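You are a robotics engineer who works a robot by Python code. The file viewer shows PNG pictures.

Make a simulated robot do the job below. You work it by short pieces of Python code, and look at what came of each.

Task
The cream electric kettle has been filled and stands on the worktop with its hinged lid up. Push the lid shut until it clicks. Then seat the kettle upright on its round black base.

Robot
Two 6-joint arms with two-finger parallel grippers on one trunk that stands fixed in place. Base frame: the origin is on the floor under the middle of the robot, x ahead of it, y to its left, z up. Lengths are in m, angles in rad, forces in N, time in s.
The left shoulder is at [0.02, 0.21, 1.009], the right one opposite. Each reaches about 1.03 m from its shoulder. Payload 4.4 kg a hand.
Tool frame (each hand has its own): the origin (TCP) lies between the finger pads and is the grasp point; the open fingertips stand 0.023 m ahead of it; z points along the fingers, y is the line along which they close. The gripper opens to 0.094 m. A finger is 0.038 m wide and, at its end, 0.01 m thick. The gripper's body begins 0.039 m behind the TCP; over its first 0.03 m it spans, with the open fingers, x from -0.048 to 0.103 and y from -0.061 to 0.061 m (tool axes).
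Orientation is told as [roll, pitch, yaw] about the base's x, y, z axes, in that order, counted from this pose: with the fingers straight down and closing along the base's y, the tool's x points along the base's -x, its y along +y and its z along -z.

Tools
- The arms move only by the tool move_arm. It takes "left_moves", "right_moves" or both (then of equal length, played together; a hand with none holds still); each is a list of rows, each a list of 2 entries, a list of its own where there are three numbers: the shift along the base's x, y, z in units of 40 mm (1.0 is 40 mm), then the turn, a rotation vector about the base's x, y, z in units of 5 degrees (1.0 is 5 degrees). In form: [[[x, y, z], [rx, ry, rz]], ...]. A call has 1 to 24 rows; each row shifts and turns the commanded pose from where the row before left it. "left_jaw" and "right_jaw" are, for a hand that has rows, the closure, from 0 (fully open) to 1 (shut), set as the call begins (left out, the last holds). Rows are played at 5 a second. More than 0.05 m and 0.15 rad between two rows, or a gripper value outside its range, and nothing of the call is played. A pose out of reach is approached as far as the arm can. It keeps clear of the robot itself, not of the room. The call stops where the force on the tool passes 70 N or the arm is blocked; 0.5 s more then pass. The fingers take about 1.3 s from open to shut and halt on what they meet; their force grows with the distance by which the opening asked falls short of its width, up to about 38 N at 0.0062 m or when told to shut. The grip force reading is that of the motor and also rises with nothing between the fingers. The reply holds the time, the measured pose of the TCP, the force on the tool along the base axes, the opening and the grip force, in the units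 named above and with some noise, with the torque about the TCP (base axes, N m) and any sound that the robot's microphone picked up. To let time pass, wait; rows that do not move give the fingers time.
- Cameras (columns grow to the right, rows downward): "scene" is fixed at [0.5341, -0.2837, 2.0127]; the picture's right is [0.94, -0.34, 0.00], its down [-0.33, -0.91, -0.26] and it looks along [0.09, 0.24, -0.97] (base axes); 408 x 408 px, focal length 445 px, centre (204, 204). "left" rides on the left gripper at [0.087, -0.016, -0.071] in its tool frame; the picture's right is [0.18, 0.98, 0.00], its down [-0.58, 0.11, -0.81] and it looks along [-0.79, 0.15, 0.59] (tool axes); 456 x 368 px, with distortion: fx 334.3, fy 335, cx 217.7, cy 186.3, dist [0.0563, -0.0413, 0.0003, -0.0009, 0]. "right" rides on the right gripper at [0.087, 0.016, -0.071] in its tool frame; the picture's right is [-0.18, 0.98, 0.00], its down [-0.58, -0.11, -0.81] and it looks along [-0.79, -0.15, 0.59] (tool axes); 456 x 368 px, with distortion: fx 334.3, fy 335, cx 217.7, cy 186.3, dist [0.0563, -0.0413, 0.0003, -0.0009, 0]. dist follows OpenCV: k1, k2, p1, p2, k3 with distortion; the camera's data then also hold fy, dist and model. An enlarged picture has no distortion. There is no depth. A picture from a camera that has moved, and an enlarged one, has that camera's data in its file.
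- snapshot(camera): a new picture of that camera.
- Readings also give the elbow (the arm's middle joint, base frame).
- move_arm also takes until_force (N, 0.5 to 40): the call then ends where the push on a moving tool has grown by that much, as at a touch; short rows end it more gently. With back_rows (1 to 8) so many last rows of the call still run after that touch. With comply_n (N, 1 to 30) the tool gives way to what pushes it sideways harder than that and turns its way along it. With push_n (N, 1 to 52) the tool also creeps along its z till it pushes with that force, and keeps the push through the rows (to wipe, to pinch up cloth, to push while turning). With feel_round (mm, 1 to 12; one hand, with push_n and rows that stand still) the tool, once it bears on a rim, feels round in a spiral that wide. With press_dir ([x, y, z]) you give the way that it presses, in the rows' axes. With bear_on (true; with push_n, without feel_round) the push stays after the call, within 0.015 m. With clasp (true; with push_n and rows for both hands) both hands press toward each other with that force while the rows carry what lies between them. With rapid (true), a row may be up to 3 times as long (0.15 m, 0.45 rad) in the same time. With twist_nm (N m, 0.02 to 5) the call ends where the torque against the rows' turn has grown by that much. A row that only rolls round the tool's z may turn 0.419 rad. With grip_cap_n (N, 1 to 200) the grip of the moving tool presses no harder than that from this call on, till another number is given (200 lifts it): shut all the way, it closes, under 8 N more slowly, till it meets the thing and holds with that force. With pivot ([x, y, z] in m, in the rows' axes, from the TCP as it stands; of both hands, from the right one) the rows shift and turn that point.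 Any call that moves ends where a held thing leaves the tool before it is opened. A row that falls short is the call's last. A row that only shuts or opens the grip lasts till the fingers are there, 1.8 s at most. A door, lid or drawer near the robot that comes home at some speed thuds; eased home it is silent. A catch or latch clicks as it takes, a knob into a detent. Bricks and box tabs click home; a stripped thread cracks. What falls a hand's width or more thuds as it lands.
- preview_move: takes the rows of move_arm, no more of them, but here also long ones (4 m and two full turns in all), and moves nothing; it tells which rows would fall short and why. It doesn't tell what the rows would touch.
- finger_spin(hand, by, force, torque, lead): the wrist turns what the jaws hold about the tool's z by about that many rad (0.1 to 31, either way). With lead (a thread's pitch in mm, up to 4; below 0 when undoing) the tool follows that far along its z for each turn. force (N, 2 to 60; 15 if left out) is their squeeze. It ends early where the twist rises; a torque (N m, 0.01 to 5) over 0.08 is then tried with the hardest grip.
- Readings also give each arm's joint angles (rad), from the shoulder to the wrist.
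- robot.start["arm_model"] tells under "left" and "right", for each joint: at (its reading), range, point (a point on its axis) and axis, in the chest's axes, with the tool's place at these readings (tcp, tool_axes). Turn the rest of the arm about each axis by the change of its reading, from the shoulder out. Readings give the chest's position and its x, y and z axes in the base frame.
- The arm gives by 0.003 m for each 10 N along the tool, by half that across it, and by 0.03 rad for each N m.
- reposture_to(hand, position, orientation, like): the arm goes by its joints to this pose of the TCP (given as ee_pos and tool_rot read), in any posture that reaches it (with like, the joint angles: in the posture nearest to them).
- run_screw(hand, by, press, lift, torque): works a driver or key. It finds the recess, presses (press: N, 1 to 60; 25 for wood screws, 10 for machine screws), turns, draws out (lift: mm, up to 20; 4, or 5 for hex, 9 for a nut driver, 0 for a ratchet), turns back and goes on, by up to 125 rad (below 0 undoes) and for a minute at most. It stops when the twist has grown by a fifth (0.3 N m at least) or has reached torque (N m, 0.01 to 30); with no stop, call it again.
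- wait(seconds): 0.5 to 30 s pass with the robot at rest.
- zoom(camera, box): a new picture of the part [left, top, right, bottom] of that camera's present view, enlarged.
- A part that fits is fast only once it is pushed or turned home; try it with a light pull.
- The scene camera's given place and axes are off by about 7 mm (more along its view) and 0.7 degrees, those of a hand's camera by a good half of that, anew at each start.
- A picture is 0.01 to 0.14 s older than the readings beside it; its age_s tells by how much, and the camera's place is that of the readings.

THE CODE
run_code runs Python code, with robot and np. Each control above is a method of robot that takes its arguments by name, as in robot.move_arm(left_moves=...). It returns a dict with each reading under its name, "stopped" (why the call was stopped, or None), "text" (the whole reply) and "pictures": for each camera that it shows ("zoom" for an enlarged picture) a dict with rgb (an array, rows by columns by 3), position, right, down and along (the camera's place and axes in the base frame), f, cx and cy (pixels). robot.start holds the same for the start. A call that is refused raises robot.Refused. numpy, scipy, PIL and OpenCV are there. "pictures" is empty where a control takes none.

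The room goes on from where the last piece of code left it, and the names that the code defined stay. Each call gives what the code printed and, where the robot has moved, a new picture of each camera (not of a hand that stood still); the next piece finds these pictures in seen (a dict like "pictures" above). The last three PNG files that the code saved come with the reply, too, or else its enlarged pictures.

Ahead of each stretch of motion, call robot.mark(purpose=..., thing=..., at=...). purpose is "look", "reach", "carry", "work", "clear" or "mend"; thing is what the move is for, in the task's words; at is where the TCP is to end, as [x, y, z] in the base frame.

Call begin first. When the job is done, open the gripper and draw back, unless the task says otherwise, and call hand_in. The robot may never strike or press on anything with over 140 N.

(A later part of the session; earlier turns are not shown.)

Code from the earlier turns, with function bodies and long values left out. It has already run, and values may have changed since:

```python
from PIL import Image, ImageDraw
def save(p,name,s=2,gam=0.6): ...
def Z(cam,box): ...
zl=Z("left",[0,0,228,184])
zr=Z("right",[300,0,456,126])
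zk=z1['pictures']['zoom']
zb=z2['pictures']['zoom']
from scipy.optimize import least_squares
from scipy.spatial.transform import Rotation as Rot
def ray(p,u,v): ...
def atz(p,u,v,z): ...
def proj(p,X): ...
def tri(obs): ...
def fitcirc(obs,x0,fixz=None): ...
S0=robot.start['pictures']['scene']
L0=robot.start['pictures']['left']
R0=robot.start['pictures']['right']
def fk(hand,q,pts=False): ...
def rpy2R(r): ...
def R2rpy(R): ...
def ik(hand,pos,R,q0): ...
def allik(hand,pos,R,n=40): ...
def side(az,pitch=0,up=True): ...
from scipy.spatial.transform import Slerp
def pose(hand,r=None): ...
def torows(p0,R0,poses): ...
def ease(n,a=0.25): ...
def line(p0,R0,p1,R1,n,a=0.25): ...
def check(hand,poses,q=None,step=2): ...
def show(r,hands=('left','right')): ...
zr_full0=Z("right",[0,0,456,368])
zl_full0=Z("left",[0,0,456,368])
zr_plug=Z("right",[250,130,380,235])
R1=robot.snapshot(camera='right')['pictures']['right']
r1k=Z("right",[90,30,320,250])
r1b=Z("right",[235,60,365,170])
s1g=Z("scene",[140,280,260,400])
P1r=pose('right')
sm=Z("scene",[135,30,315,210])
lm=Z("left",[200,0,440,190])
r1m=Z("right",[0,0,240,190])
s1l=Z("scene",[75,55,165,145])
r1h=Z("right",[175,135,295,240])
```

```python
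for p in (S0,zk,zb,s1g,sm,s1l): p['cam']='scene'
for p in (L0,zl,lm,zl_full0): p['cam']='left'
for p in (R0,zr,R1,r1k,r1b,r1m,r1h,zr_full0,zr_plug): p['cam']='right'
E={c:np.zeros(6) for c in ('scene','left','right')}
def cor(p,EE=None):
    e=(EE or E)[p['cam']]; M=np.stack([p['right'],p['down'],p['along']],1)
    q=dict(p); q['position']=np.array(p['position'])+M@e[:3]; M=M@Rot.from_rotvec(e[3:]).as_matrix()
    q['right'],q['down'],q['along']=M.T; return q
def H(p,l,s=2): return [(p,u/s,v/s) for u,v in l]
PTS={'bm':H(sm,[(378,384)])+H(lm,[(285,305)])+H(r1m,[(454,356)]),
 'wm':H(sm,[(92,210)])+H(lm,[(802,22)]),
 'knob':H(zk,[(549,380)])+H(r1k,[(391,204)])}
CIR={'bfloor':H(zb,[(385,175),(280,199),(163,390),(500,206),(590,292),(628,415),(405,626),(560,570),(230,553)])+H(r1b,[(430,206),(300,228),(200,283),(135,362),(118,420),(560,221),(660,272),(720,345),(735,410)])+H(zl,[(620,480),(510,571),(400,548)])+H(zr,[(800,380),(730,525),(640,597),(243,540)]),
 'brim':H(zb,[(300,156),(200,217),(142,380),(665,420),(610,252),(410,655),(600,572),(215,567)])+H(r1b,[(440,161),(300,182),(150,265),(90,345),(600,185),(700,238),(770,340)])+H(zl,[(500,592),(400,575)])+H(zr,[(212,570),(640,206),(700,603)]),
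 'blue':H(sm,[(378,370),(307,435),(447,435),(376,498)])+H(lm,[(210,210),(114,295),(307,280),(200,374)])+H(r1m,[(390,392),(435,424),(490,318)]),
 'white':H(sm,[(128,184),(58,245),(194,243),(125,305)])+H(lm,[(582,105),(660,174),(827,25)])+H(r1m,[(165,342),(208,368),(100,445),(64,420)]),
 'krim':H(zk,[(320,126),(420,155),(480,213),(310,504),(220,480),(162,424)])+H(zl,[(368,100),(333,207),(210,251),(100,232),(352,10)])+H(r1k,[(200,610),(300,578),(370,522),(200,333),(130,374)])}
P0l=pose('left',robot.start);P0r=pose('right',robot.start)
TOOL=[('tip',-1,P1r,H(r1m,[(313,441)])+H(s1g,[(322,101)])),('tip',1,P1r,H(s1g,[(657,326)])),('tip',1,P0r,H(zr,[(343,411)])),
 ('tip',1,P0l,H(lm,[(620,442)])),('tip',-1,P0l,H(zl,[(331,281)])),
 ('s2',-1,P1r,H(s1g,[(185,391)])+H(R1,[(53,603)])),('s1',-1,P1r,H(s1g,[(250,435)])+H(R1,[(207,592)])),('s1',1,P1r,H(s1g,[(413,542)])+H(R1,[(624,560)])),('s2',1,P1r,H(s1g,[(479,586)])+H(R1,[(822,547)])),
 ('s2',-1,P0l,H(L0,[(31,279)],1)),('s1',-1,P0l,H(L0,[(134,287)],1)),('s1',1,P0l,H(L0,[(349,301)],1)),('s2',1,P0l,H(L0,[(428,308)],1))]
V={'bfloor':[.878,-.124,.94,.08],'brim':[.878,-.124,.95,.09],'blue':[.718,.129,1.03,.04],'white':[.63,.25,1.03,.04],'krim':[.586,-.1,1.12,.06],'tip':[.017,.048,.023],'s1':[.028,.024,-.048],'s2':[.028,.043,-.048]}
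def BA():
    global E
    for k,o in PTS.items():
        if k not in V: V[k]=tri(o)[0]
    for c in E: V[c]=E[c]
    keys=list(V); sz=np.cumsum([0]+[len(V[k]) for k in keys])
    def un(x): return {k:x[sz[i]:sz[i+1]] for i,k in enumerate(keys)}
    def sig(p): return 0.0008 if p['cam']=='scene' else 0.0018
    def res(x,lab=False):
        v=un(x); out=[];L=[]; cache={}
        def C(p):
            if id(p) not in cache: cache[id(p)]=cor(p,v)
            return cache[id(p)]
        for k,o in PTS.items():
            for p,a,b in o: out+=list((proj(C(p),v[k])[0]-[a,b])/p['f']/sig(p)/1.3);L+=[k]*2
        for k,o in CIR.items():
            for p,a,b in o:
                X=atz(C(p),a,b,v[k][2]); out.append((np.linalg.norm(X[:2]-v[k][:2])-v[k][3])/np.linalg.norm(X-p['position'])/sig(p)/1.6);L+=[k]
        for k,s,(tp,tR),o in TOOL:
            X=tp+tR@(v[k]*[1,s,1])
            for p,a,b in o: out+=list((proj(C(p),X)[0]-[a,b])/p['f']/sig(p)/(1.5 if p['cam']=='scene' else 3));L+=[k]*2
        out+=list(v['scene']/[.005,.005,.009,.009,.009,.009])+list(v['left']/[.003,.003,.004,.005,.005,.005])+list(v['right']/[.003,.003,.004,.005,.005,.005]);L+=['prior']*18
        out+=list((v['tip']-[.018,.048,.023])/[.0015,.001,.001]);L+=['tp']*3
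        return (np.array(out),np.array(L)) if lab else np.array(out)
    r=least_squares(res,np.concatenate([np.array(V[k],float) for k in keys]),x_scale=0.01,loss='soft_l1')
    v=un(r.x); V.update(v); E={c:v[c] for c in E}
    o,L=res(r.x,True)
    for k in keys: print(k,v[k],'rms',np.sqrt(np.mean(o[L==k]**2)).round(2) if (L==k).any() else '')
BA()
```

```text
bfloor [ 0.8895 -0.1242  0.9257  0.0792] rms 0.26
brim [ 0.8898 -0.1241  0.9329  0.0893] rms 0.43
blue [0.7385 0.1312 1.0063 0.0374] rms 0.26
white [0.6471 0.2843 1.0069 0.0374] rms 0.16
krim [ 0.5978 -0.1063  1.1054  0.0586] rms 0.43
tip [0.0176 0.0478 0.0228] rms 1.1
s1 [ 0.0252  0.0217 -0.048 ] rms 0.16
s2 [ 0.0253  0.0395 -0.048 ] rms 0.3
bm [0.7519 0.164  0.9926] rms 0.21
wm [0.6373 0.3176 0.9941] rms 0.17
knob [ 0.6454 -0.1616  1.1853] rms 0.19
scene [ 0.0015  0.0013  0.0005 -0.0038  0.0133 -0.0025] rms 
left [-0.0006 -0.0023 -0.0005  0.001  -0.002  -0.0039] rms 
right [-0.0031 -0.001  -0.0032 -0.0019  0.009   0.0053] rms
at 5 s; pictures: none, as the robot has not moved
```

```python
KC=V['krim'][:2].copy()
for u,v,z in [(96,190,1.105),(660,525,1.085),(530,440,1.095),(645,575,0.97),(515,515,0.965),(320,720,0.93)]:
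    X=atz(cor(zk),u/2,v/2,z); d=X[:2]-KC; print((u,v),X,np.linalg.norm(d).round(4),np.degrees(np.arctan2(d[1],d[0])).round(1))
AZ=-49.5
def frame(az):
    a=np.radians(az); return np.array([np.cos(a),np.sin(a),0]),np.array([-np.sin(a),np.cos(a),0])
er,et=frame(AZ); K0=np.r_[KC,0]
def inplane(p,u,v,t=0):
    o,d=ray(cor(p),u,v); s=(t-(o-K0)@et)/(d@et); X=o+s*d; return np.array([(X-K0)@er,X[2]])
print('handle centreline')
for u,v in [(195,215),(430,168),(540,190),(605,260),(635,400),(662,530),(620,590),(425,643)]: print((u,v),inplane(r1h,u/2,v/2))
print('edges')
for u,v in [(540,295),(678,270),(570,400),(698,385),(603,515),(720,500),(430,93),(430,246),(182,125),(270,295),(350,445),(415,585),(456,710)]: print((u,v),inplane(r1h,u/2,v/2))
print('lid')
for u,v in [(391,204),(418,215),(340,220),(250,130),(240,130),(420,415)]: print((u,v),inplane(r1k,u/2,v/2))
print('bottom',[ (z,np.round([np.linalg.norm(atz(cor(zk),u/2,v/2,z)[:2]-KC) for u,v in [(105,450),(150,552),(230,612),(380,621),(470,572)]],4)) for z in (0.905,0.91,0.915,0.92)])
print('base foot',[(z,np.round([np.linalg.norm(atz(cor(r1b),u/2,v/2,z)[:2]-V['brim'][:2]) for u,v in [(430,701),(250,675),(130,590),(650,640)]],4)) for z in (0.905,0.91,0.915)])
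```

```text
(96, 190) [ 0.5461 -0.0467  1.105 ] 0.079 131.0
(660, 525) [ 0.6751 -0.2007  1.085 ] 0.122 -50.7
(530, 440) [ 0.6456 -0.1638  1.095 ] 0.0748 -50.2
(645, 575) [ 0.6813 -0.2045  0.97  ] 0.1289 -49.6
(515, 515) [ 0.6471 -0.1693  0.965 ] 0.08 -52.0
(320, 720) [ 0.5605 -0.2098  0.93  ] 0.11 -109.8
handle centreline
(195, 215) [0.0608 1.0878]
(430, 168) [0.0976 1.0901]
(540, 190) [0.1133 1.081 ]
(605, 260) [0.1216 1.0615]
(635, 400) [0.1233 1.0216]
(662, 530) [0.125  0.9782]
(620, 590) [0.1154 0.9584]
(425, 643) [0.0756 0.9481]
edges
(540, 295) [0.1105 1.055 ]
(678, 270) [0.1329 1.0561]
(570, 400) [0.1123 1.0244]
(698, 385) [0.1342 1.0233]
(603, 515) [0.1146 0.9862]
(720, 500) [0.1362 0.9858]
(430, 93) [0.1001 1.1064]
(430, 246) [0.0949 1.0717]
(182, 125) [0.0636 1.1081]
(270, 295) [0.068  1.0656]
(350, 445) [0.0731 1.0205]
(415, 585) [0.077  0.9707]
(456, 710) [0.0777 0.9186]
lid
(391, 204) [0.0729 1.1854]
(418, 215) [0.0787 1.1807]
(340, 220) [0.0591 1.1835]
(250, 130) [0.0462 1.2129]
(240, 130) [0.044  1.2134]
(420, 415) [0.0617 1.1078]
bottom [(0.905, array([0.0799, 0.0783, 0.0767, 0.0759, 0.0776])), (0.91, array([0.0796, 0.0784, 0.0772, 0.0764, 0.0779])), (0.915, array([0.0794, 0.0786, 0.0776, 0.0769, 0.0781])), (0.92, array([0.0792, 0.0788, 0.078 , 0.0774, 0.0784]))]
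base foot [(0.905, array([0.0842, 0.0856, 0.087 , 0.0867])), (0.91, array([0.0883, 0.0891, 0.0887, 0.0896])), (0.915, array([0.0923, 0.0926, 0.0906, 0.0925]))]
at 5 s; pictures: none, as the robot has not moved
```

```python
lobs=H(zk,[(568,170),(385,540),(584,200),(440,500),(372,505)])+H(r1k,[(270,40),(240,260),(375,484),(290,400),(310,75),(255,130)])
def lres(x):
    r,z,ang,rad=x; c=K0+er*r+[0,0,z]; n=er*np.sin(ang)+np.array([0,0,np.cos(ang)]); w=np.cross(n,et)
    th=np.linspace(0,2*np.pi,4000); C=c+rad*(np.outer(np.cos(th),w)+np.outer(np.sin(th),et))
    return [np.min(np.linalg.norm(proj(cor(p),C)-[u,v],axis=1)) for p,u,v in lobs]
r=least_squares(lres,[0.047,1.175,1.35,0.06],diff_step=1e-3,x_scale=[.01,.01,.1,.01]);print(r.x,np.degrees(r.x[2]),r.fun)
def overlay(p,curves,name,s=2,gam=0.6):
    a=(255*(p['rgb']/255.)**gam).astype(np.uint8); im=Image.fromarray(a).resize((a.shape[1]*s,a.shape[0]*s),Image.BICUBIC); d=ImageDraw.Draw(im)
    for C in curves:
        for u,v in proj(cor(p),C)*s: d.ellipse([u-1,v-1,u+1,v+1],fill=(255,0,0))
    im.save(name)
def circ(c,rad,n=(0,0,1),N=90):
    n=np.array(n,float); a=np.cross(n,[0.3,1,0.1]);a/=np.linalg.norm(a);b=np.cross(n,a);th=np.linspace(0,2*np.pi,N,endpoint=False)
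    return np.array(c)+rad*(np.outer(np.cos(th),a)+np.outer(np.sin(th),b))
x=r.x; lc=circ(K0+er*x[0]+[0,0,x[1]],x[3],er*np.sin(x[2])+[0,0,np.cos(x[2])])
cs=[lc,circ(V['krim'][:3],V['krim'][3]),circ(K0+[0,0,0.913],0.078)]
overlay(zk,cs,'a.png');overlay(r1k,cs,'b.png')
```

```text
[0.0536 1.1661 1.4587 0.0594] 83.57984431485195 [ 2.3139  2.4794  1.4688  2.6161  5.4399  1.2851  6.6079  3.6333  6.6089
  1.3527 11.4718]
at 5 s; pictures: a.png, b.png
```

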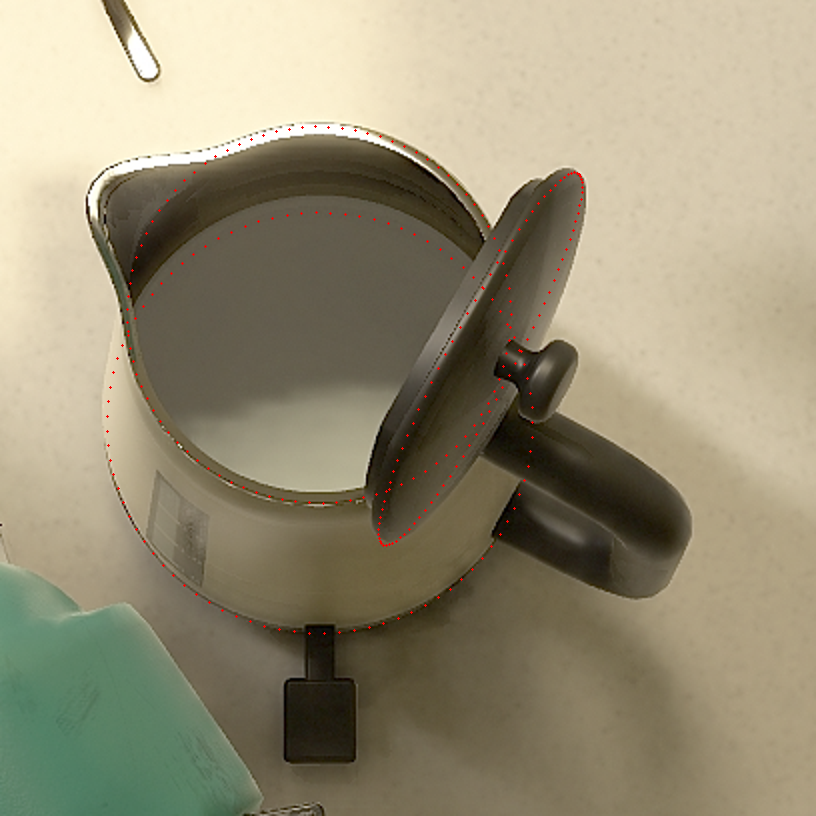

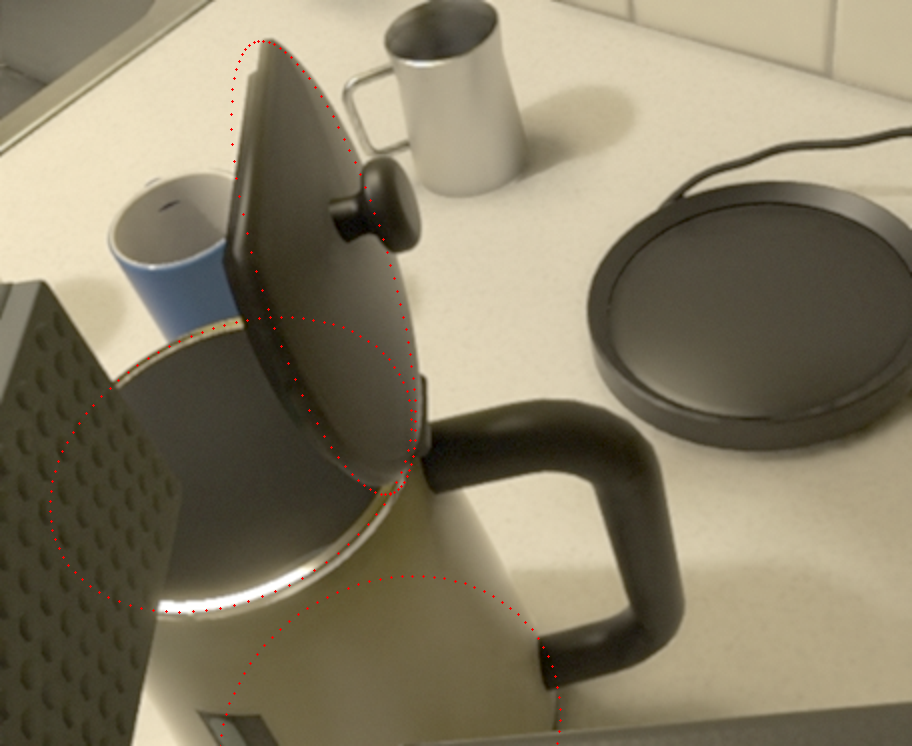

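```python
def KP(r,t,z): return K0+er*r+et*t+np.array([0,0,z])
def kc(p): return np.array([(p-K0)@er,(p-K0)@et,p[2]])
from scipy.special import comb
def bez(ctrl,Ra,Rb,n,a=0.25,rfrac=1.0):
    ctrl=np.array(ctrl,float); m=len(ctrl)-1; t=np.linspace(0,1,1001)
    B=sum(comb(m,i)*np.outer(t**i*(1-t)**(m-i),ctrl[i]) for i in range(m+1))
    L=np.r_[0,np.cumsum(np.linalg.norm(np.diff(B,axis=0),axis=1))];L/=L[-1]
    sl=Slerp([0,1],Rot.from_matrix([Ra,Rb]))
    return [(np.array([np.interp(s,L,B[:,j]) for j in range(3)]),sl(min(1,s/rfrac)).as_matrix()) for s in ease(n,a)]
pl,Rl=pose('left'); pr,Rr=pose('right')
RL=rpy2R([0,0,np.radians(AZ+90)])
lp=bez([pl,KP(0.02,0,1.35),KP(0.085,0,1.32),KP(0.07,0,1.241)],Rl,RL,16,0.25,0.8)
rp=line(pr,Rr,KP(0.123,-0.15,1.17),side(AZ+90),10)
rp+= [rp[-1]]*6
for (a,_),(b,_) in zip(lp,rp): print(kc(a),kc(b))
ql=check('left',lp,step=5); check('left',[(KP(-0.035,0,1.13),RL)],ql); check('right',rp,step=5)
lrows=torows(pl,Rl,lp); rrows=torows(pr,Rr,rp)
print(robot.preview_move(left_moves=lrows,right_moves=rrows)['text'])
```

```text
[-0.1831  0.062   1.3636] [ 0.1086 -0.1631  1.2674]
[-0.1732  0.059   1.3629] [ 0.1098 -0.1621  1.2595]
[-0.1568  0.0541  1.3616] [ 0.1117 -0.1603  1.2463]
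[-0.1339  0.0474  1.3596] [ 0.1137 -0.1585  1.2332]
[-0.1076  0.04    1.3569] [ 0.1156 -0.1567  1.22  ]
[-0.0813  0.0329  1.3536] [ 0.1176 -0.155   1.2068]
[-0.055   0.026   1.3495] [ 0.1195 -0.1532  1.1937]
[-0.0289  0.0196  1.3443] [ 0.1214 -0.1514  1.1805]
[-0.003   0.0137  1.3375] [ 0.1226 -0.1504  1.1726]
[0.0223 0.0084 1.328 ] [ 0.123 -0.15   1.17 ]
[0.0456 0.004  1.3144] [ 0.123 -0.15   1.17 ]
[0.0638 0.0012 1.2943] [ 0.123 -0.15   1.17 ]
[0.0714 0.0002 1.2717] [ 0.123 -0.15   1.17 ]
[0.0718 0.     1.2546] [ 0.123 -0.15   1.17 ]
[0.0706 0.     1.2444] [ 0.123 -0.15   1.17 ]
[0.07  0.    1.241] [ 0.123 -0.15   1.17 ]
0 [0.5261 0.0732 1.3636] [-0.67  0.39  0.    1.25 -0.27  1.72  0.5 ] 0.0 elb [0.19 0.23 1.45] wr [0.53 0.07 1.54]
5 [ 0.57   -0.0232  1.3536] [-0.73  0.61  0.    0.98 -0.26  1.78  0.9 ] 0.0 elb [0.25 0.14 1.41] wr [ 0.57 -0.02  1.53]
10 [ 0.6305 -0.1384  1.3144] [-0.77  1.05  0.    0.31 -0.28  2.01  1.33] 0.0045 elb [ 0.33 -0.    1.29] wr [ 0.63 -0.14  1.49]
15 [ 0.6433 -0.1595  1.241 ] [-0.75  0.99  0.    0.63 -0.26  1.75  1.44] 0.0 elb [0.32 0.02 1.31] wr [ 0.64 -0.16  1.42]
0 [ 0.5751 -0.0797  1.13  ] [-0.7   0.68  0.    1.49 -0.28  1.22  1.54] 0.0 elb [0.27 0.13 1.4 ] wr [ 0.58 -0.08  1.31]
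0 [ 0.5443 -0.2949  1.2674] [0.25 0.04 0.   1.89 1.59 0.86 1.01] 0.0 elb [ 0.08 -0.38  1.44] wr [ 0.41 -0.4   1.27]
5 [ 0.5563 -0.2963  1.2068] [0.31 0.14 0.   1.93 1.66 0.94 0.84] 0.0 elb [ 0.12 -0.4   1.43] wr [ 0.42 -0.41  1.21]
10 [ 0.5636 -0.2972  1.17  ] [0.34 0.21 0.   1.95 1.69 0.99 0.75] 0.0 elb [ 0.15 -0.41  1.42] wr [ 0.43 -0.41  1.17]
15 [ 0.5636 -0.2972  1.17  ] [0.34 0.21 0.   1.95 1.69 0.99 0.75] 0.0 elb [ 0.15 -0.41  1.42] wr [ 0.43 -0.41  1.17]
left hand would fall short: row 11 (row 11: joint 5 at its end (1 is at the shoulder); short by 0.015 m and 0.052 rad; another posture of the arm reaches the last pose)
at 5 s; pictures: scene
```

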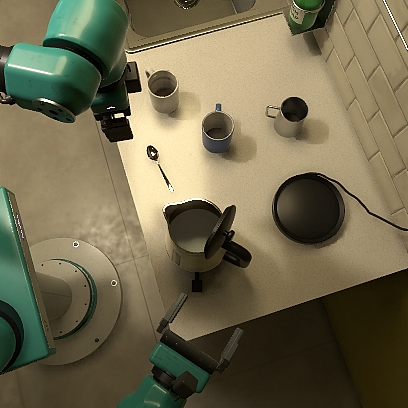

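```python
def RLt(deg): return Rot.from_rotvec(-et*np.radians(deg)).as_matrix()@RL
print(RLt(12)[:,2]@er)
lp=bez([pl,KP(0.01,0,1.32),KP(0.08,0,1.305),KP(0.065,0,1.241)],Rl,RLt(12),16,0.25,0.7)
for (a,R_) in lp[7:]: print(kc(a+R_[:,2]*0.023))
ql=check('left',lp,step=2)
lrows=torows(pl,Rl,lp)
t=robot.preview_move(left_moves=lrows,right_moves=rrows)['text'];print(t)
if 'every row' in t and RLt(12)[:,2]@er>0:
    robot.mark(purpose="reach",thing="kettle lid",at=list(map(float,lp[-1][0])))
    last=robot.move_arm(left_moves=lrows,right_moves=rrows,left_jaw=1.0); show(last)
    R2=Z('right',[0,0,456,368]);R2['cam']='right'; L2=Z('left',[0,0,456,368]);L2['cam']='left'
    overlay(R2,cs[1:]+[circ(V['brim'][:3],V['brim'][3])],'a.png');overlay(L2,cs[1:]+[circ(V['brim'][:3],V['brim'][3])],'b.png')
```

```text
0.20791169081775931
[-0.0365  0.0205  1.3066]
[-0.0116  0.0149  1.2996]
[0.0131 0.0098 1.2915]
[0.0367 0.0054 1.2811]
[0.0578 0.0019 1.2664]
[0.0698 0.0003 1.2474]
[0.0717 0.     1.2314]
[0.0705 0.     1.2217]
[ 0.0698 -0.      1.2185]
0 [0.5259 0.0734 1.3631] [-0.67  0.39  0.    1.25 -0.27  1.72  0.5 ] 0.0 elb [0.19 0.23 1.45] wr [0.53 0.07 1.54]
2 [0.5359 0.0499 1.3577] [-0.68  0.43  0.    1.22 -0.25  1.69  0.62] 0.0 elb [0.2  0.21 1.44] wr [0.53 0.06 1.53]
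4 [0.5551 0.0063 1.3474] [-0.7   0.5   0.    1.15 -0.23  1.65  0.84] 0.0 elb [0.22 0.19 1.43] wr [0.55 0.02 1.52]
6 [ 0.5766 -0.0397  1.3357] [-0.72  0.58  0.    1.07 -0.22  1.6   1.07] 0.0 elb [0.24 0.16 1.42] wr [ 0.57 -0.02  1.51]
8 [ 0.5992 -0.0846  1.3223] [-0.74  0.67  0.    0.98 -0.22  1.55  1.3 ] 0.0 elb [0.26 0.12 1.4 ] wr [ 0.58 -0.06  1.5 ]
10 [ 0.6226 -0.1271  1.3036] [-0.76  0.77  0.    0.88 -0.23  1.52  1.46] 0.0 elb [0.28 0.09 1.38] wr [ 0.6  -0.1   1.48]
12 [ 0.6403 -0.1555  1.2699] [-0.76  0.85  0.    0.83 -0.23  1.49  1.46] 0.0 elb [0.3  0.06 1.36] wr [ 0.62 -0.13  1.44]
14 [ 0.6405 -0.1562  1.2442] [-0.75  0.83  0.    0.93 -0.23  1.41  1.47] 0.0 elb [0.3  0.07 1.36] wr [ 0.62 -0.13  1.42]
15 [ 0.64   -0.1557  1.241 ] [-0.75  0.83  0.    0.95 -0.23  1.4   1.47] 0.0 elb [0.29 0.07 1.36] wr [ 0.62 -0.13  1.41]
every row is in reach
t 8.8 stopped None
left ('ee_pos', [0.6397, -0.1556, 1.2417]) ('tool_rot', [-0.208, -0.001, 0.706]) ('contact_force', [-0.7, 0.3, 0.3]) ('moment', [0.0, -0.03, 0.03]) ('width', 0.0001) ('finger_force', 27.5)
right ('ee_pos', [0.5645, -0.2974, 1.1702]) ('tool_rot', [0.923, 1.567, -1.516]) ('contact_force', [0.7, -0.9, -0.7]) ('moment', [-0.01, 0.0, 0.0]) ('width', 0.0941) ('finger_force', 0.1)
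at 9 s; pictures: scene, right, left, a.png, b.png
```

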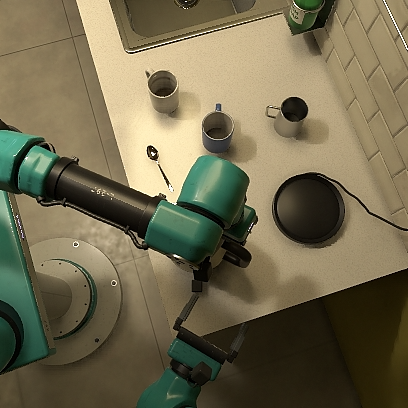

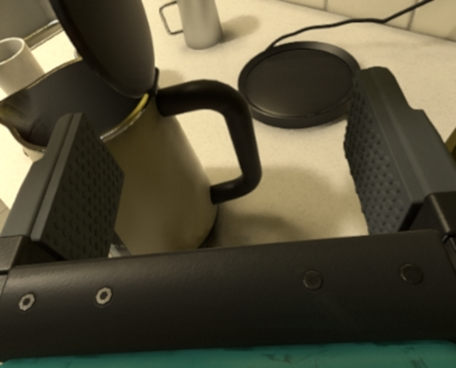

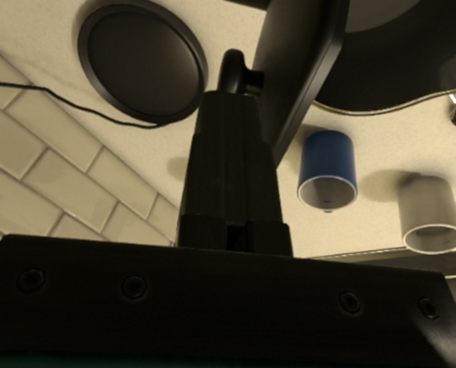

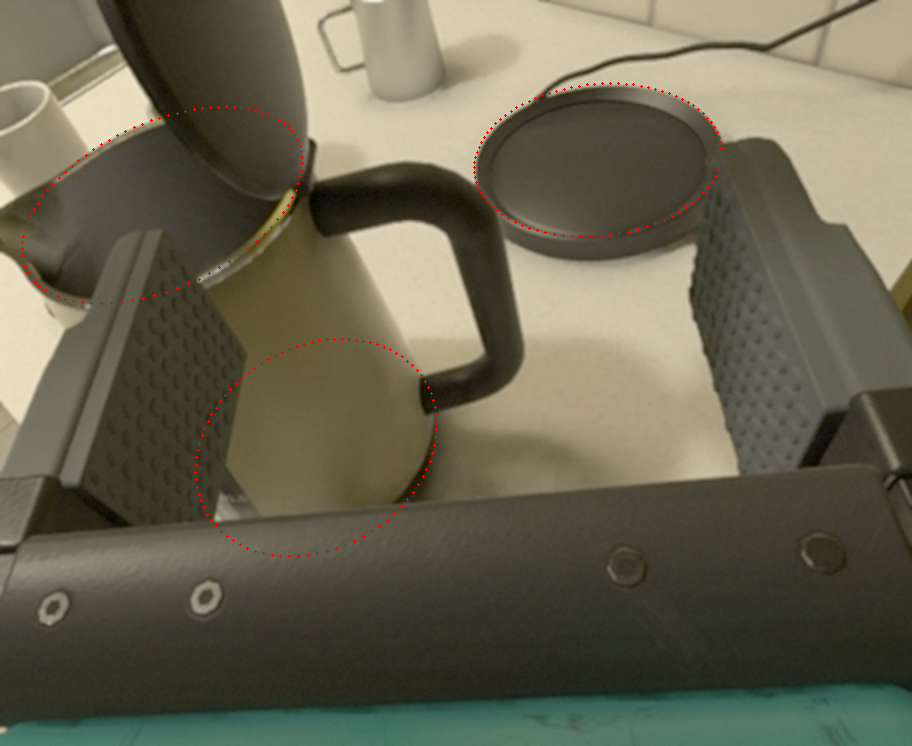

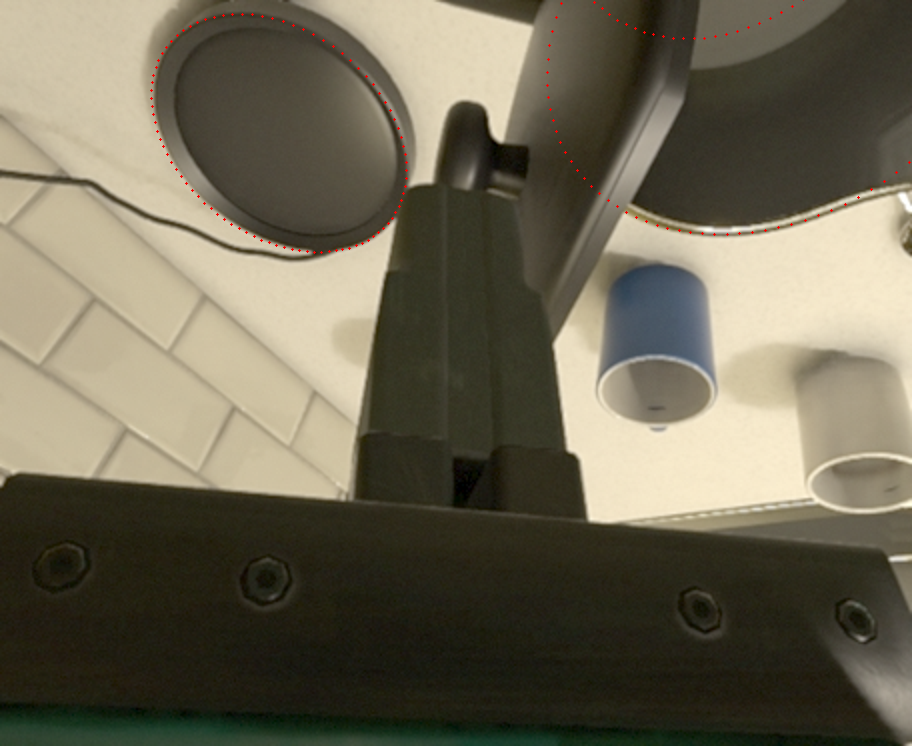

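```python
def Z(cam,box):
    p=robot.zoom(camera=cam,box=box)['pictures']['zoom'];p['cam']=cam;return p
l2b=Z('left',[60,0,225,135]); r2b=Z('right',[230,30,370,140]); r2h=Z('right',[120,55,300,215])
save(l2b,'a.png',2,0.5);save(r2b,'b.png',2,0.5);save(r2h,'c.png',2,0.5)
print('knob',tri([(cor(L2),463/2,158/2)]+[(cor(p),u,v) for p,u,v in PTS['knob']]))
for u,v in [(463,158),(440,160),(525,175),(650,120),(668,130)]: print(inplane(L2,u/2,v/2))
```

```text
knob (array([ 0.6452, -0.1613,  1.1848]), [0.0009, 0.0006, 0.0004])
[0.0719 1.1844]
[0.0765 1.1874]
[0.0579 1.1839]
[0.03   1.1466]
[0.0252 1.1487]
at 9 s; pictures: a.png, b.png, c.png
```

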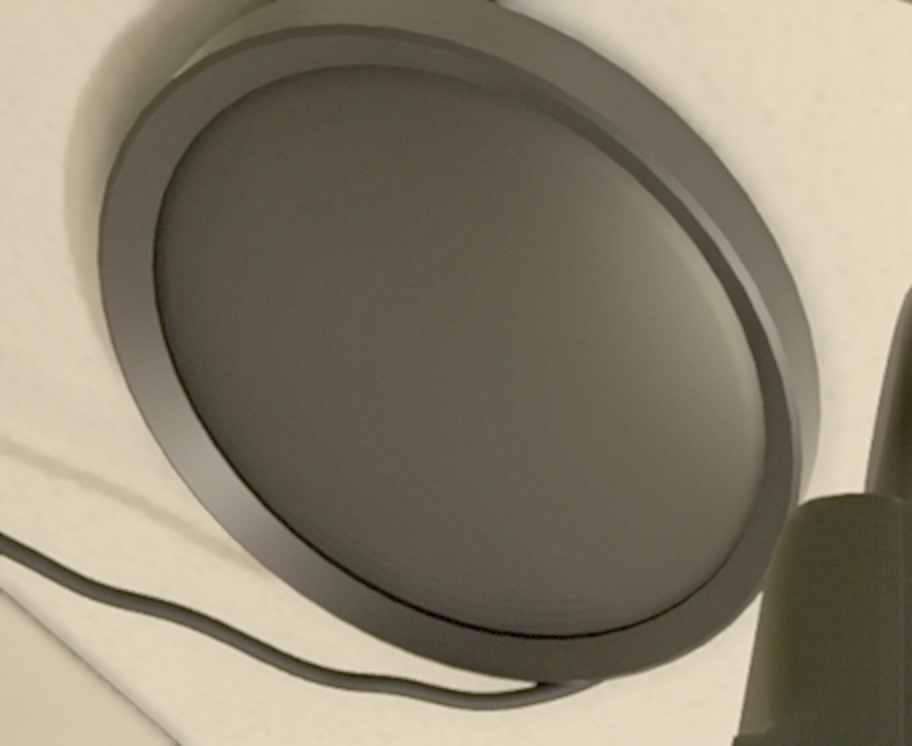

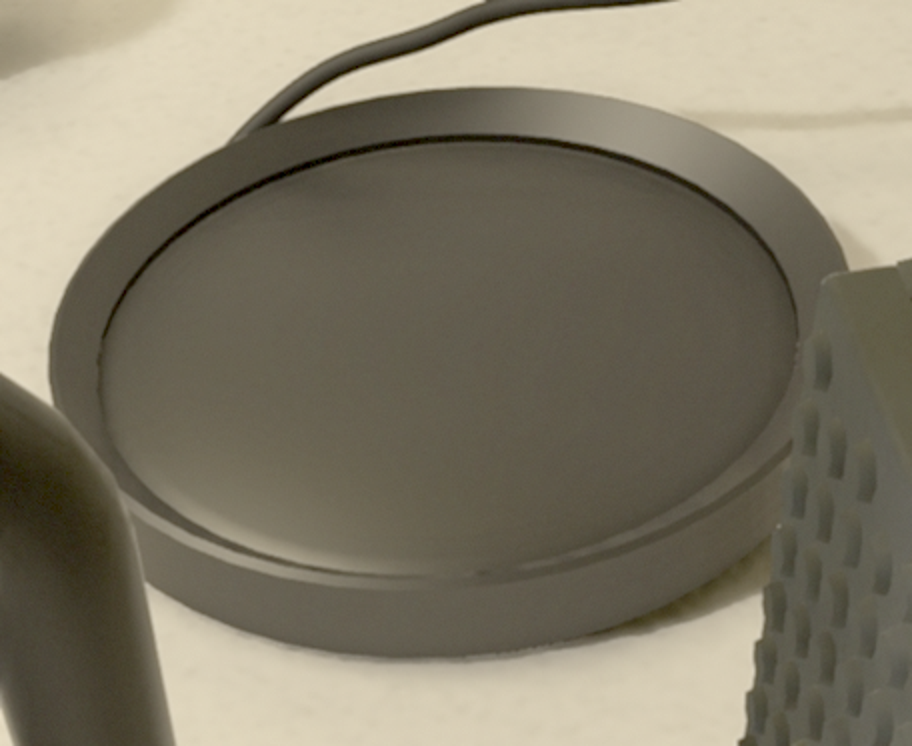

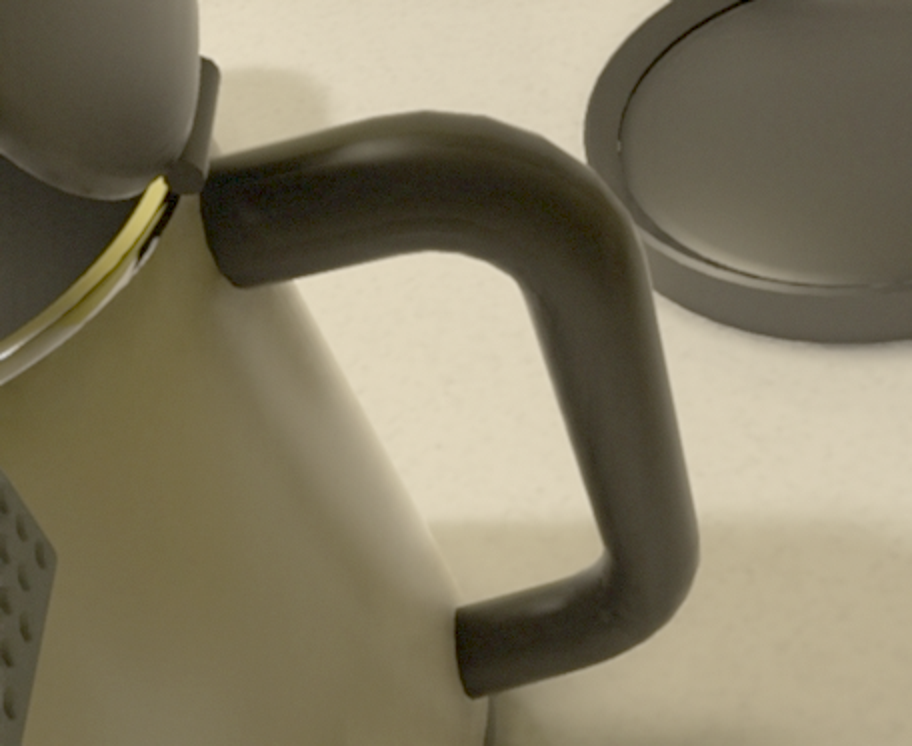

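```python
CIR['bfloor']+=H(l2b,[(155,260),(195,405),(300,537),(430,613),(550,637),(690,595),(765,440),(215,120)])+H(r2b,[(470,137),(280,175),(140,275),(100,370),(660,169),(770,250),(798,330)])
CIR['brim']+=H(l2b,[(98,255),(150,430),(300,595),(450,665),(700,648),(130,135)])+H(r2b,[(490,87),(330,107),(130,210),(48,360),(700,125),(810,205)])
PTS['knob']+=H(L2,[(463,158)]); PTS['bm']+=H(L2,[(656,408)]); PTS['wm']+=H(L2,[(892,489)])
CIR['krim']+=H(L2,[(720,233),(650,218),(800,220)])+H(r2h,[(20,360),(100,290),(160,210)])
PTS['hA']=H(r2h,[(185,177)])+H(r1h,[(174,199)])
PTS['hlo']=H(r2h,[(650,560)])+H(r1h,[(662,535)])+H(zk,[(647,572)])
BA()
KC=V['krim'][:2].copy();K0=np.r_[KC,0]
print(kc(V['hA']),kc(V['knob']),kc(V['hlo']),inplane(r2h,197/2,119/2))
for u,v in [(530,300),(650,280),(570,430),(675,410),(603,540),(698,530),(295,280),(370,430),(450,580)]: print((u,v),inplane(r2h,u/2,v/2))
```

```text
bfloor [ 0.8891 -0.1246  0.9248  0.0791] rms 0.43
brim [ 0.8894 -0.1244  0.9319  0.0894] rms 0.49
blue [0.7374 0.1304 1.006  0.0374] rms 0.36
white [0.6459 0.2835 1.0061 0.0375] rms 0.21
krim [ 0.5973 -0.1071  1.1047  0.0587] rms 0.85
tip [0.0178 0.0479 0.0225] rms 1.21
s1 [ 0.0254  0.0218 -0.0485] rms 0.21
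s2 [ 0.0255  0.0397 -0.0484] rms 0.31
bm [0.7512 0.1633 0.9915] rms 0.51
wm [0.6365 0.3172 0.9927] rms 0.41
knob [ 0.6443 -0.1616  1.1851] rms 0.51
scene [ 0.001   0.001   0.0011 -0.0049  0.0133 -0.0033] rms 
left [-0.0004 -0.0019 -0.0013  0.0028 -0.0039 -0.0045] rms 
right [-0.0032 -0.0009 -0.004  -0.0034  0.0091  0.0022] rms 
hA [ 0.6262 -0.1626  1.108 ] rms 0.68
hlo [ 0.6779 -0.2028  0.9758] rms 1.47
[ 0.061  -0.0141  1.108 ] [0.072  0.0004 1.1851] [ 0.1251 -0.0008  0.9758] [0.0613 1.1083]
(530, 300) [0.1099 1.058 ]
(650, 280) [0.1327 1.0588]
(570, 430) [0.1124 1.0208]
(675, 410) [0.1344 1.0227]
(603, 540) [0.1148 0.983 ]
(698, 530) [0.1362 0.9826]
(295, 280) [0.0676 1.0709]
(370, 430) [0.0716 1.0285]
(450, 580) [0.0778 0.9748]
at 9 s; pictures: none, as the robot has not moved
```

```python
HR,HZ=0.061,1.108
def lidpose(phi,rad,tilt):
    R=RLt(tilt); f=np.radians(phi)
    c=KP(HR-rad*np.cos(f),0,HZ+rad*np.sin(f))
    return c-R[:,1]*0.009-R[:,2]*0.023,R
pl,Rl=pose('left'); print(Rl[:,1]@er)
phis=np.linspace(84,5,15)
lp=[lidpose(f,np.interp(f,[5,30,70,90],[0.112,0.110,0.106,0.107]),np.interp(f,[25,90],[0,12])) for f in phis]
lp.append((lp[-1][0]-[0,0,0.004],lp[-1][1]))
robot.mark(purpose="work",thing="kettle lid",at=list(map(float,lp[-1][0])))
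last=robot.move_arm(left_moves=torows(pl,Rl,lp),until_force=5); print(last['text']); print(kc(pose('left')[0]))
a=Z('right',[0,0,260,200]);save(a,'a.png')
```

```text
-0.978445340493453
time_s: 11.4
left_ee_pos: [0.6097, -0.1226, 1.2297]
left_tool_rot: [-0.134, -0.002, 0.709]
left_contact_force: [-0.9, -0.3, 3.3]
left_moment: [-0.05, -0.01, -0.04]
left_width: 0.0001
left_finger_force: 27.8
left_joint angles: [-0.74, 0.74, 0.0, 1.127, -0.248, 1.386, 1.492]
left_elbow: [0.2749, 0.0993, 1.3867]
right_ee_pos: [0.5644, -0.2974, 1.1702]
right_tool_rot: [0.939, 1.566, -1.501]
right_contact_force: [1.1, -0.2, 0.2]
right_moment: [0.05, -0.01, -0.03]
right_width: 0.0941
right_finger_force: 0.0
right_joint angles: [0.337, 0.209, 0.0, 1.941, 1.688, 0.979, 0.745]
right_elbow: [0.1505, -0.4088, 1.4139]
left joints allow a turn about the tool's z of: [4.363, -1.396]
chest position: [0.0011, 0.0011, 1.0088]
chest axes: [[1.0, 0.0, 0.0001], [0.0, 1.0, -0.0001], [-0.0001, 0.0001, 1.0]]
stopped in row 6 (left hand): the force on the tool changed by as much as was asked; the commanded pose now lies on the row's line, as far along as the tool got
[ 0.0199 -0.0006  1.2297]
at 11 s; pictures: scene, left, a.png
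```

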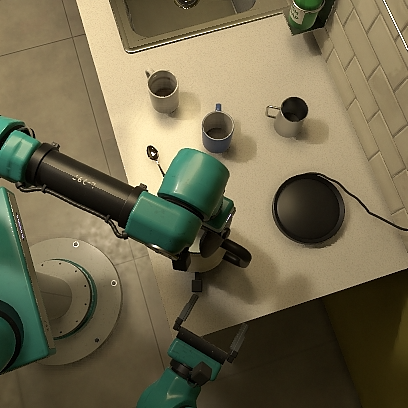

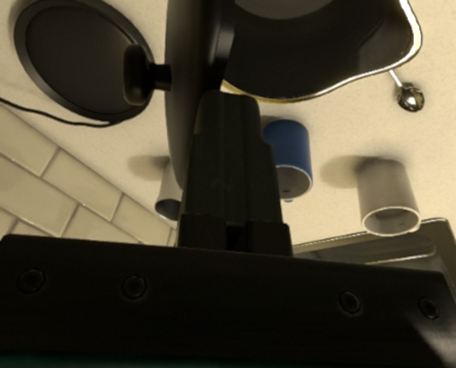

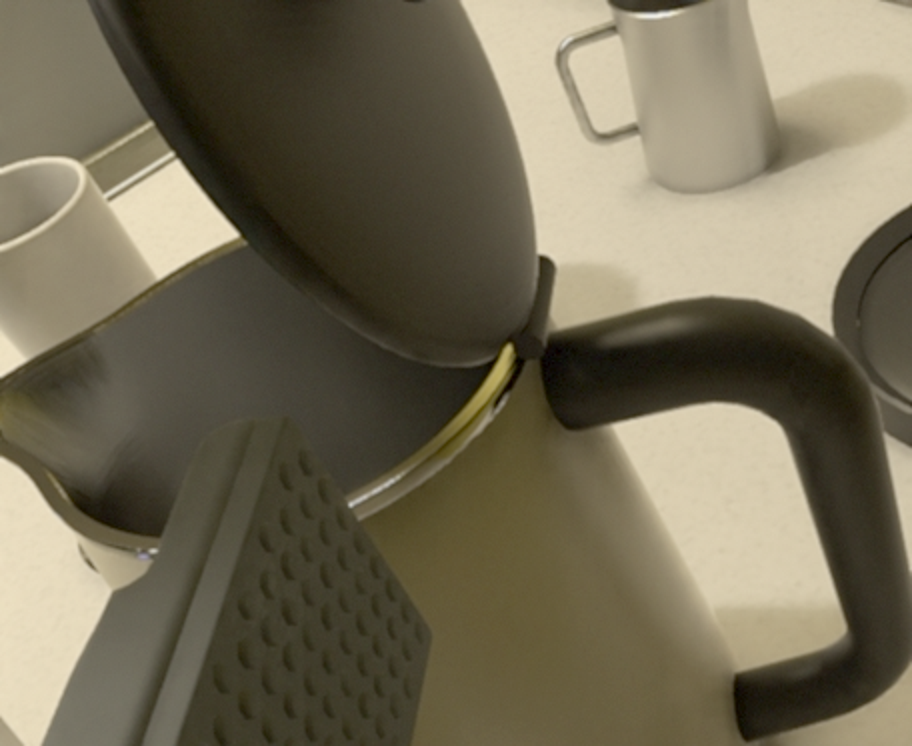

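```python
l3=Z('left',[100,0,330,200]); save(l3,'a.png',2,0.4)
l3b=Z('left',[150,20,270,130]); save(l3b,'b.png',2,0.35)
r3=Z('right',[0,0,456,368]); overlay(r3,[circ(V['krim'][:3],V['krim'][3]),circ(K0+[0,0,0.913],0.078)],'c.png')
pl,Rl=pose('left'); print(kc(pl+Rl[:,2]*0.023+Rl[:,1]*0.01),kc(pl+Rl[:,2]*0.023-Rl[:,1]*0.01),kc(cor(l3)['position']))
```

```text
[ 0.013  -0.0006  1.2056] [ 0.0329 -0.0006  1.2082] [ 0.0286 -0.0899  1.3017]
at 11 s; pictures: a.png, b.png, c.png
```

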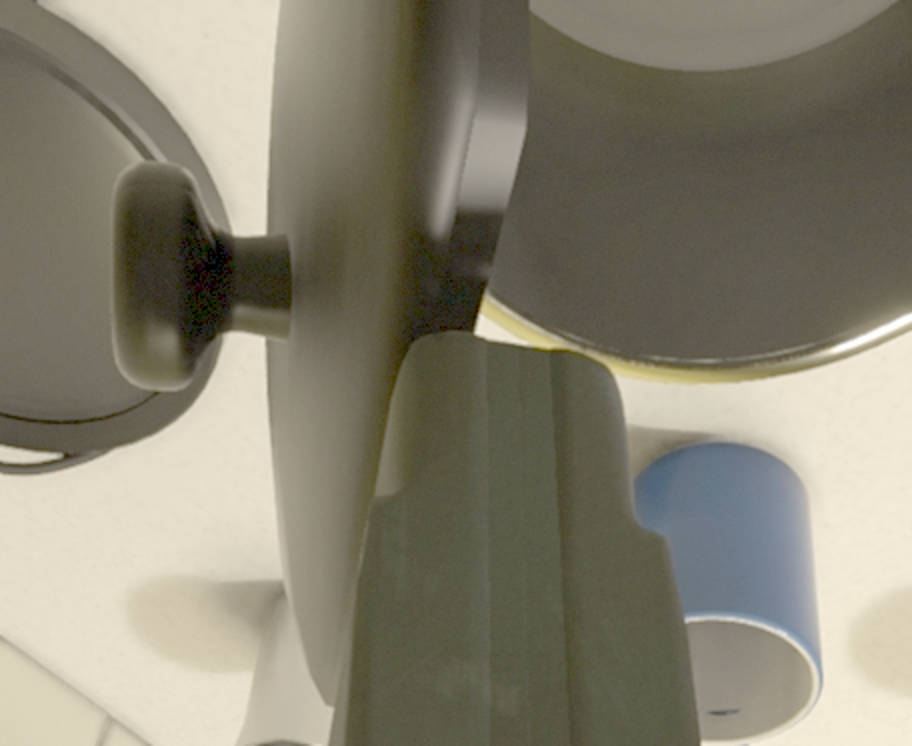

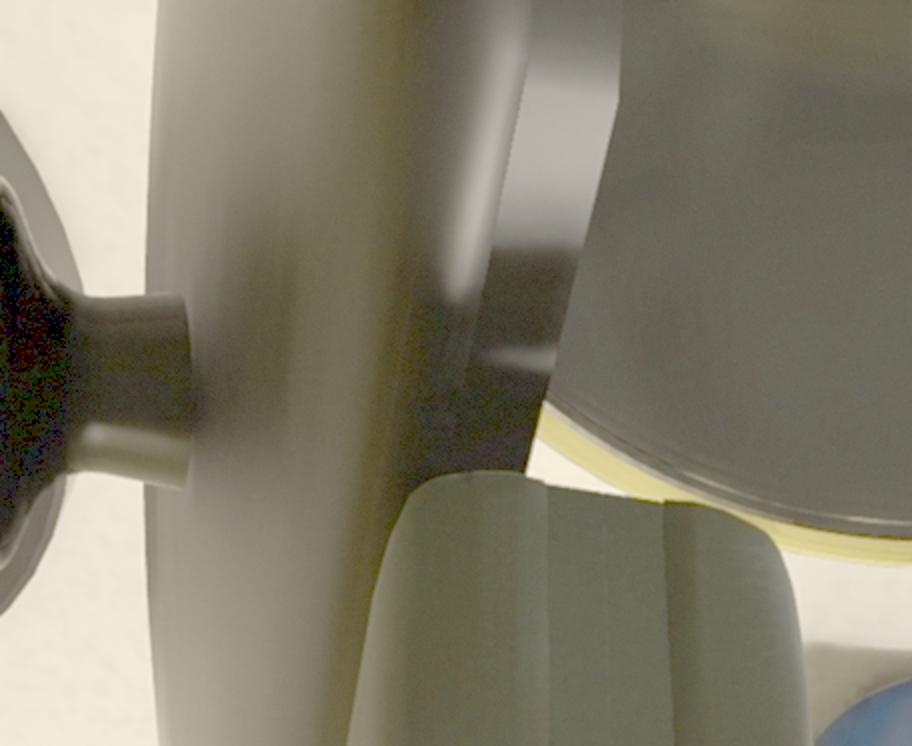

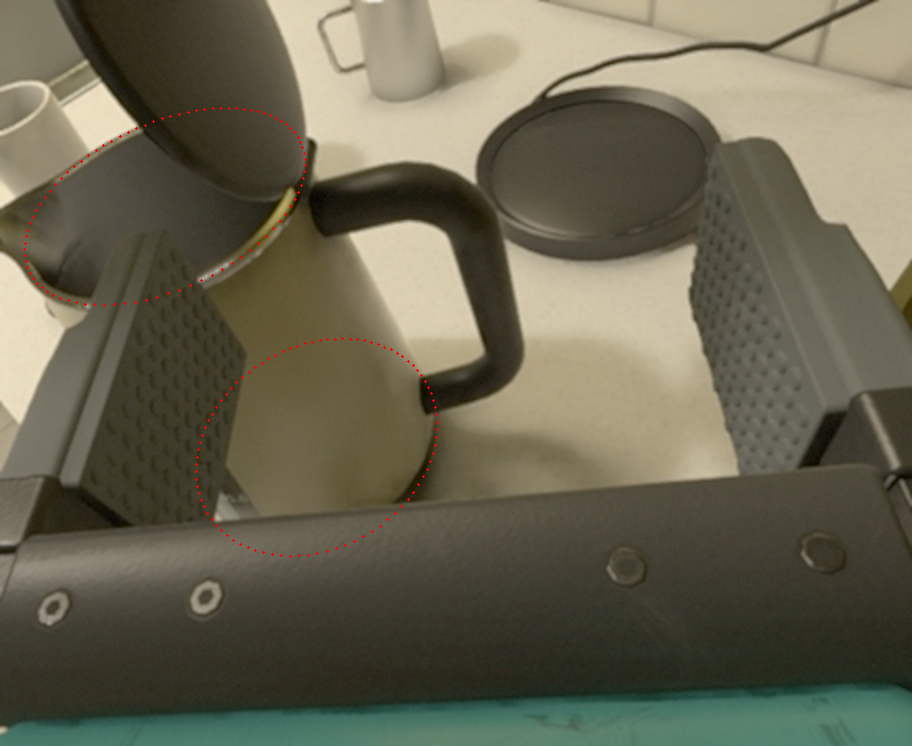

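```python
def T(o): 
    X,e=tri([(cor(p),u,v) for p,u,v in o]); return kc(X),e
print(T(H(r1k,[(270,42)])+H(zk,[(568,172)])))
print(T(H(r1k,[(238,260)])+H(L2,[(660,85)])))
print('knob now',inplane(l3,160/2,276/2),inplane(l3,113/2,276/2),inplane(l3,290/2,287/2))
def onlid(p,u,v,ang,h=0.003):
    a=np.radians(ang); n=er*np.sin(a)+np.array([0,0,np.cos(a)]); w=-er*np.cos(a)+np.array([0,0,np.sin(a)])
    o,d=ray(cor(p),u,v); Hh=KP(HR,0,HZ); X=o+d*((h-(o-Hh)@n)/(d@n)); return np.array([(X-Hh)@w,(X-Hh)@et])
for ang in (78,80,82):
    print(ang,[onlid(r1k,u/2,v/2,ang).round(3).tolist() for u,v in [(270,42),(255,130),(240,260),(290,400),(375,484),(310,80),(350,140)]])
save(r1k['rgb'][0:260,80:260],'a.png',4,0.45); save(zk['rgb'][70:290,160:320],'b.png',4,0.45)
```

```text
(array([0.0474, 0.049 , 1.2066]), [0.0028, 0.0028])
(array([ 0.0439, -0.0372,  1.2063]), [0.0004, 0.0004])
knob now [0.0623 1.1858] [0.0669 1.1877] [0.0485 1.1822]
78 [[0.098, 0.052], [0.099, 0.011], [0.099, -0.036], [0.075, -0.058], [0.033, -0.052], [0.078, 0.064], [0.054, 0.067]]
80 [[0.103, 0.043], [0.104, 0.003], [0.103, -0.043], [0.079, -0.062], [0.036, -0.054], [0.082, 0.056], [0.057, 0.061]]
82 [[0.108, 0.032], [0.109, -0.006], [0.109, -0.05], [0.084, -0.067], [0.039, -0.057], [0.087, 0.047], [0.061, 0.055]]
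at 11 s; pictures: a.png, b.png
```

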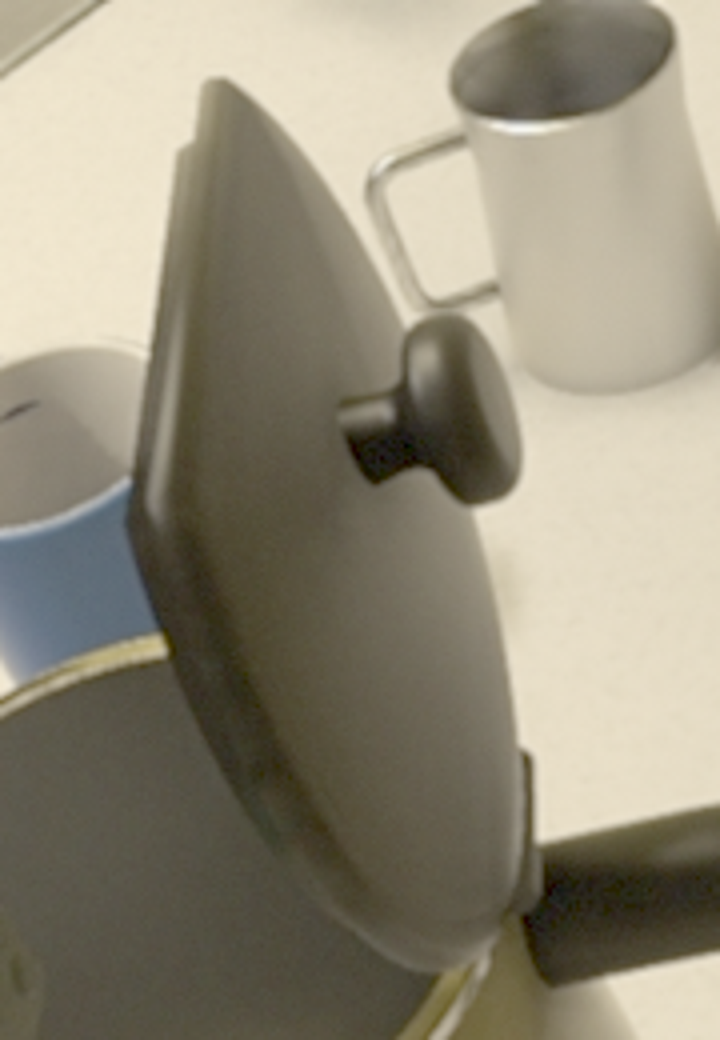

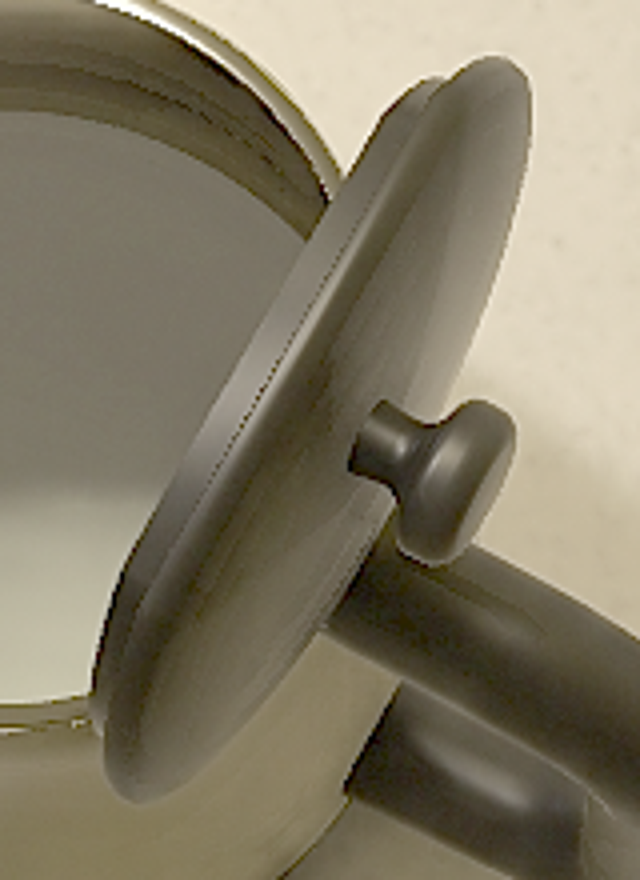

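```python
pl,Rl=pose('left')
lp=bez([pl,KP(0.022,0,1.25),KP(0.10,0,1.252),KP(0.088,0,1.207)],Rl,RLt(2),8,0.25)
for (a,R_) in lp: print(kc(a+R_[:,2]*0.023))
check('left',lp,step=2)
rows=torows(pl,Rl,lp)
t=robot.preview_move(left_moves=rows)['text'];print(t)
if 'every row' in t:
    robot.mark(purpose="mend",thing="kettle lid",at=list(map(float,lp[-1][0])))
    last=robot.move_arm(left_moves=rows); show(last,['left'])
    l4=Z('left',[100,0,400,240]); 
    pl,Rl=pose('left'); print(kc(pl+Rl[:,2]*0.023))
    a=np.radians(72.5); n=er*np.sin(a)+np.array([0,0,np.cos(a)])
    overlay(l4,[circ(KP(0.0623,0,1.1858),0.0115,n,30)],'a.png',2,0.4)
```

```text
[ 0.0242 -0.0005  1.2107]
[ 0.0339 -0.0002  1.2175]
[ 0.0495 -0.0001  1.2205]
[ 0.0654 -0.      1.2192]
[ 0.0801 -0.      1.213 ]
[0.0894 0.     1.2002]
[0.0898 0.     1.188 ]
[0.0888 0.     1.184 ]
0 [ 0.6107 -0.1236  1.2335] [-0.74  0.74  0.    1.12 -0.25  1.39  1.49] 0.0 elb [0.28 0.1  1.39] wr [ 0.6  -0.11  1.41]
2 [ 0.6278 -0.1431  1.2434] [-0.75  0.84  0.    0.93 -0.25  1.52  1.48] 0.0 elb [0.3  0.07 1.36] wr [ 0.62 -0.13  1.42]
4 [ 0.6482 -0.1668  1.2359] [-0.75  0.97  0.    0.7  -0.25  1.65  1.45] 0.0 elb [0.32 0.03 1.32] wr [ 0.64 -0.16  1.41]
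6 [ 0.655  -0.1746  1.211 ] [-0.74  1.01  0.    0.69 -0.25  1.65  1.45] 0.0 elb [0.33 0.02 1.31] wr [ 0.65 -0.17  1.39]
7 [ 0.6544 -0.174   1.207 ] [-0.74  1.01  0.    0.71 -0.25  1.63  1.46] 0.0 elb [0.33 0.02 1.31] wr [ 0.65 -0.17  1.38]
every row is in reach
t 13.6 stopped None
left ('ee_pos', [0.6571, -0.1745, 1.2061]) ('tool_rot', [-0.025, 0.006, 0.709]) ('contact_force', [0.1, 0.5, -0.2]) ('moment', [0.01, 0.0, -0.01]) ('width', 0.0001) ('finger_force', 27.8)
[0.0907 0.0016 1.1831]
at 14 s; pictures: scene, left, a.png
```

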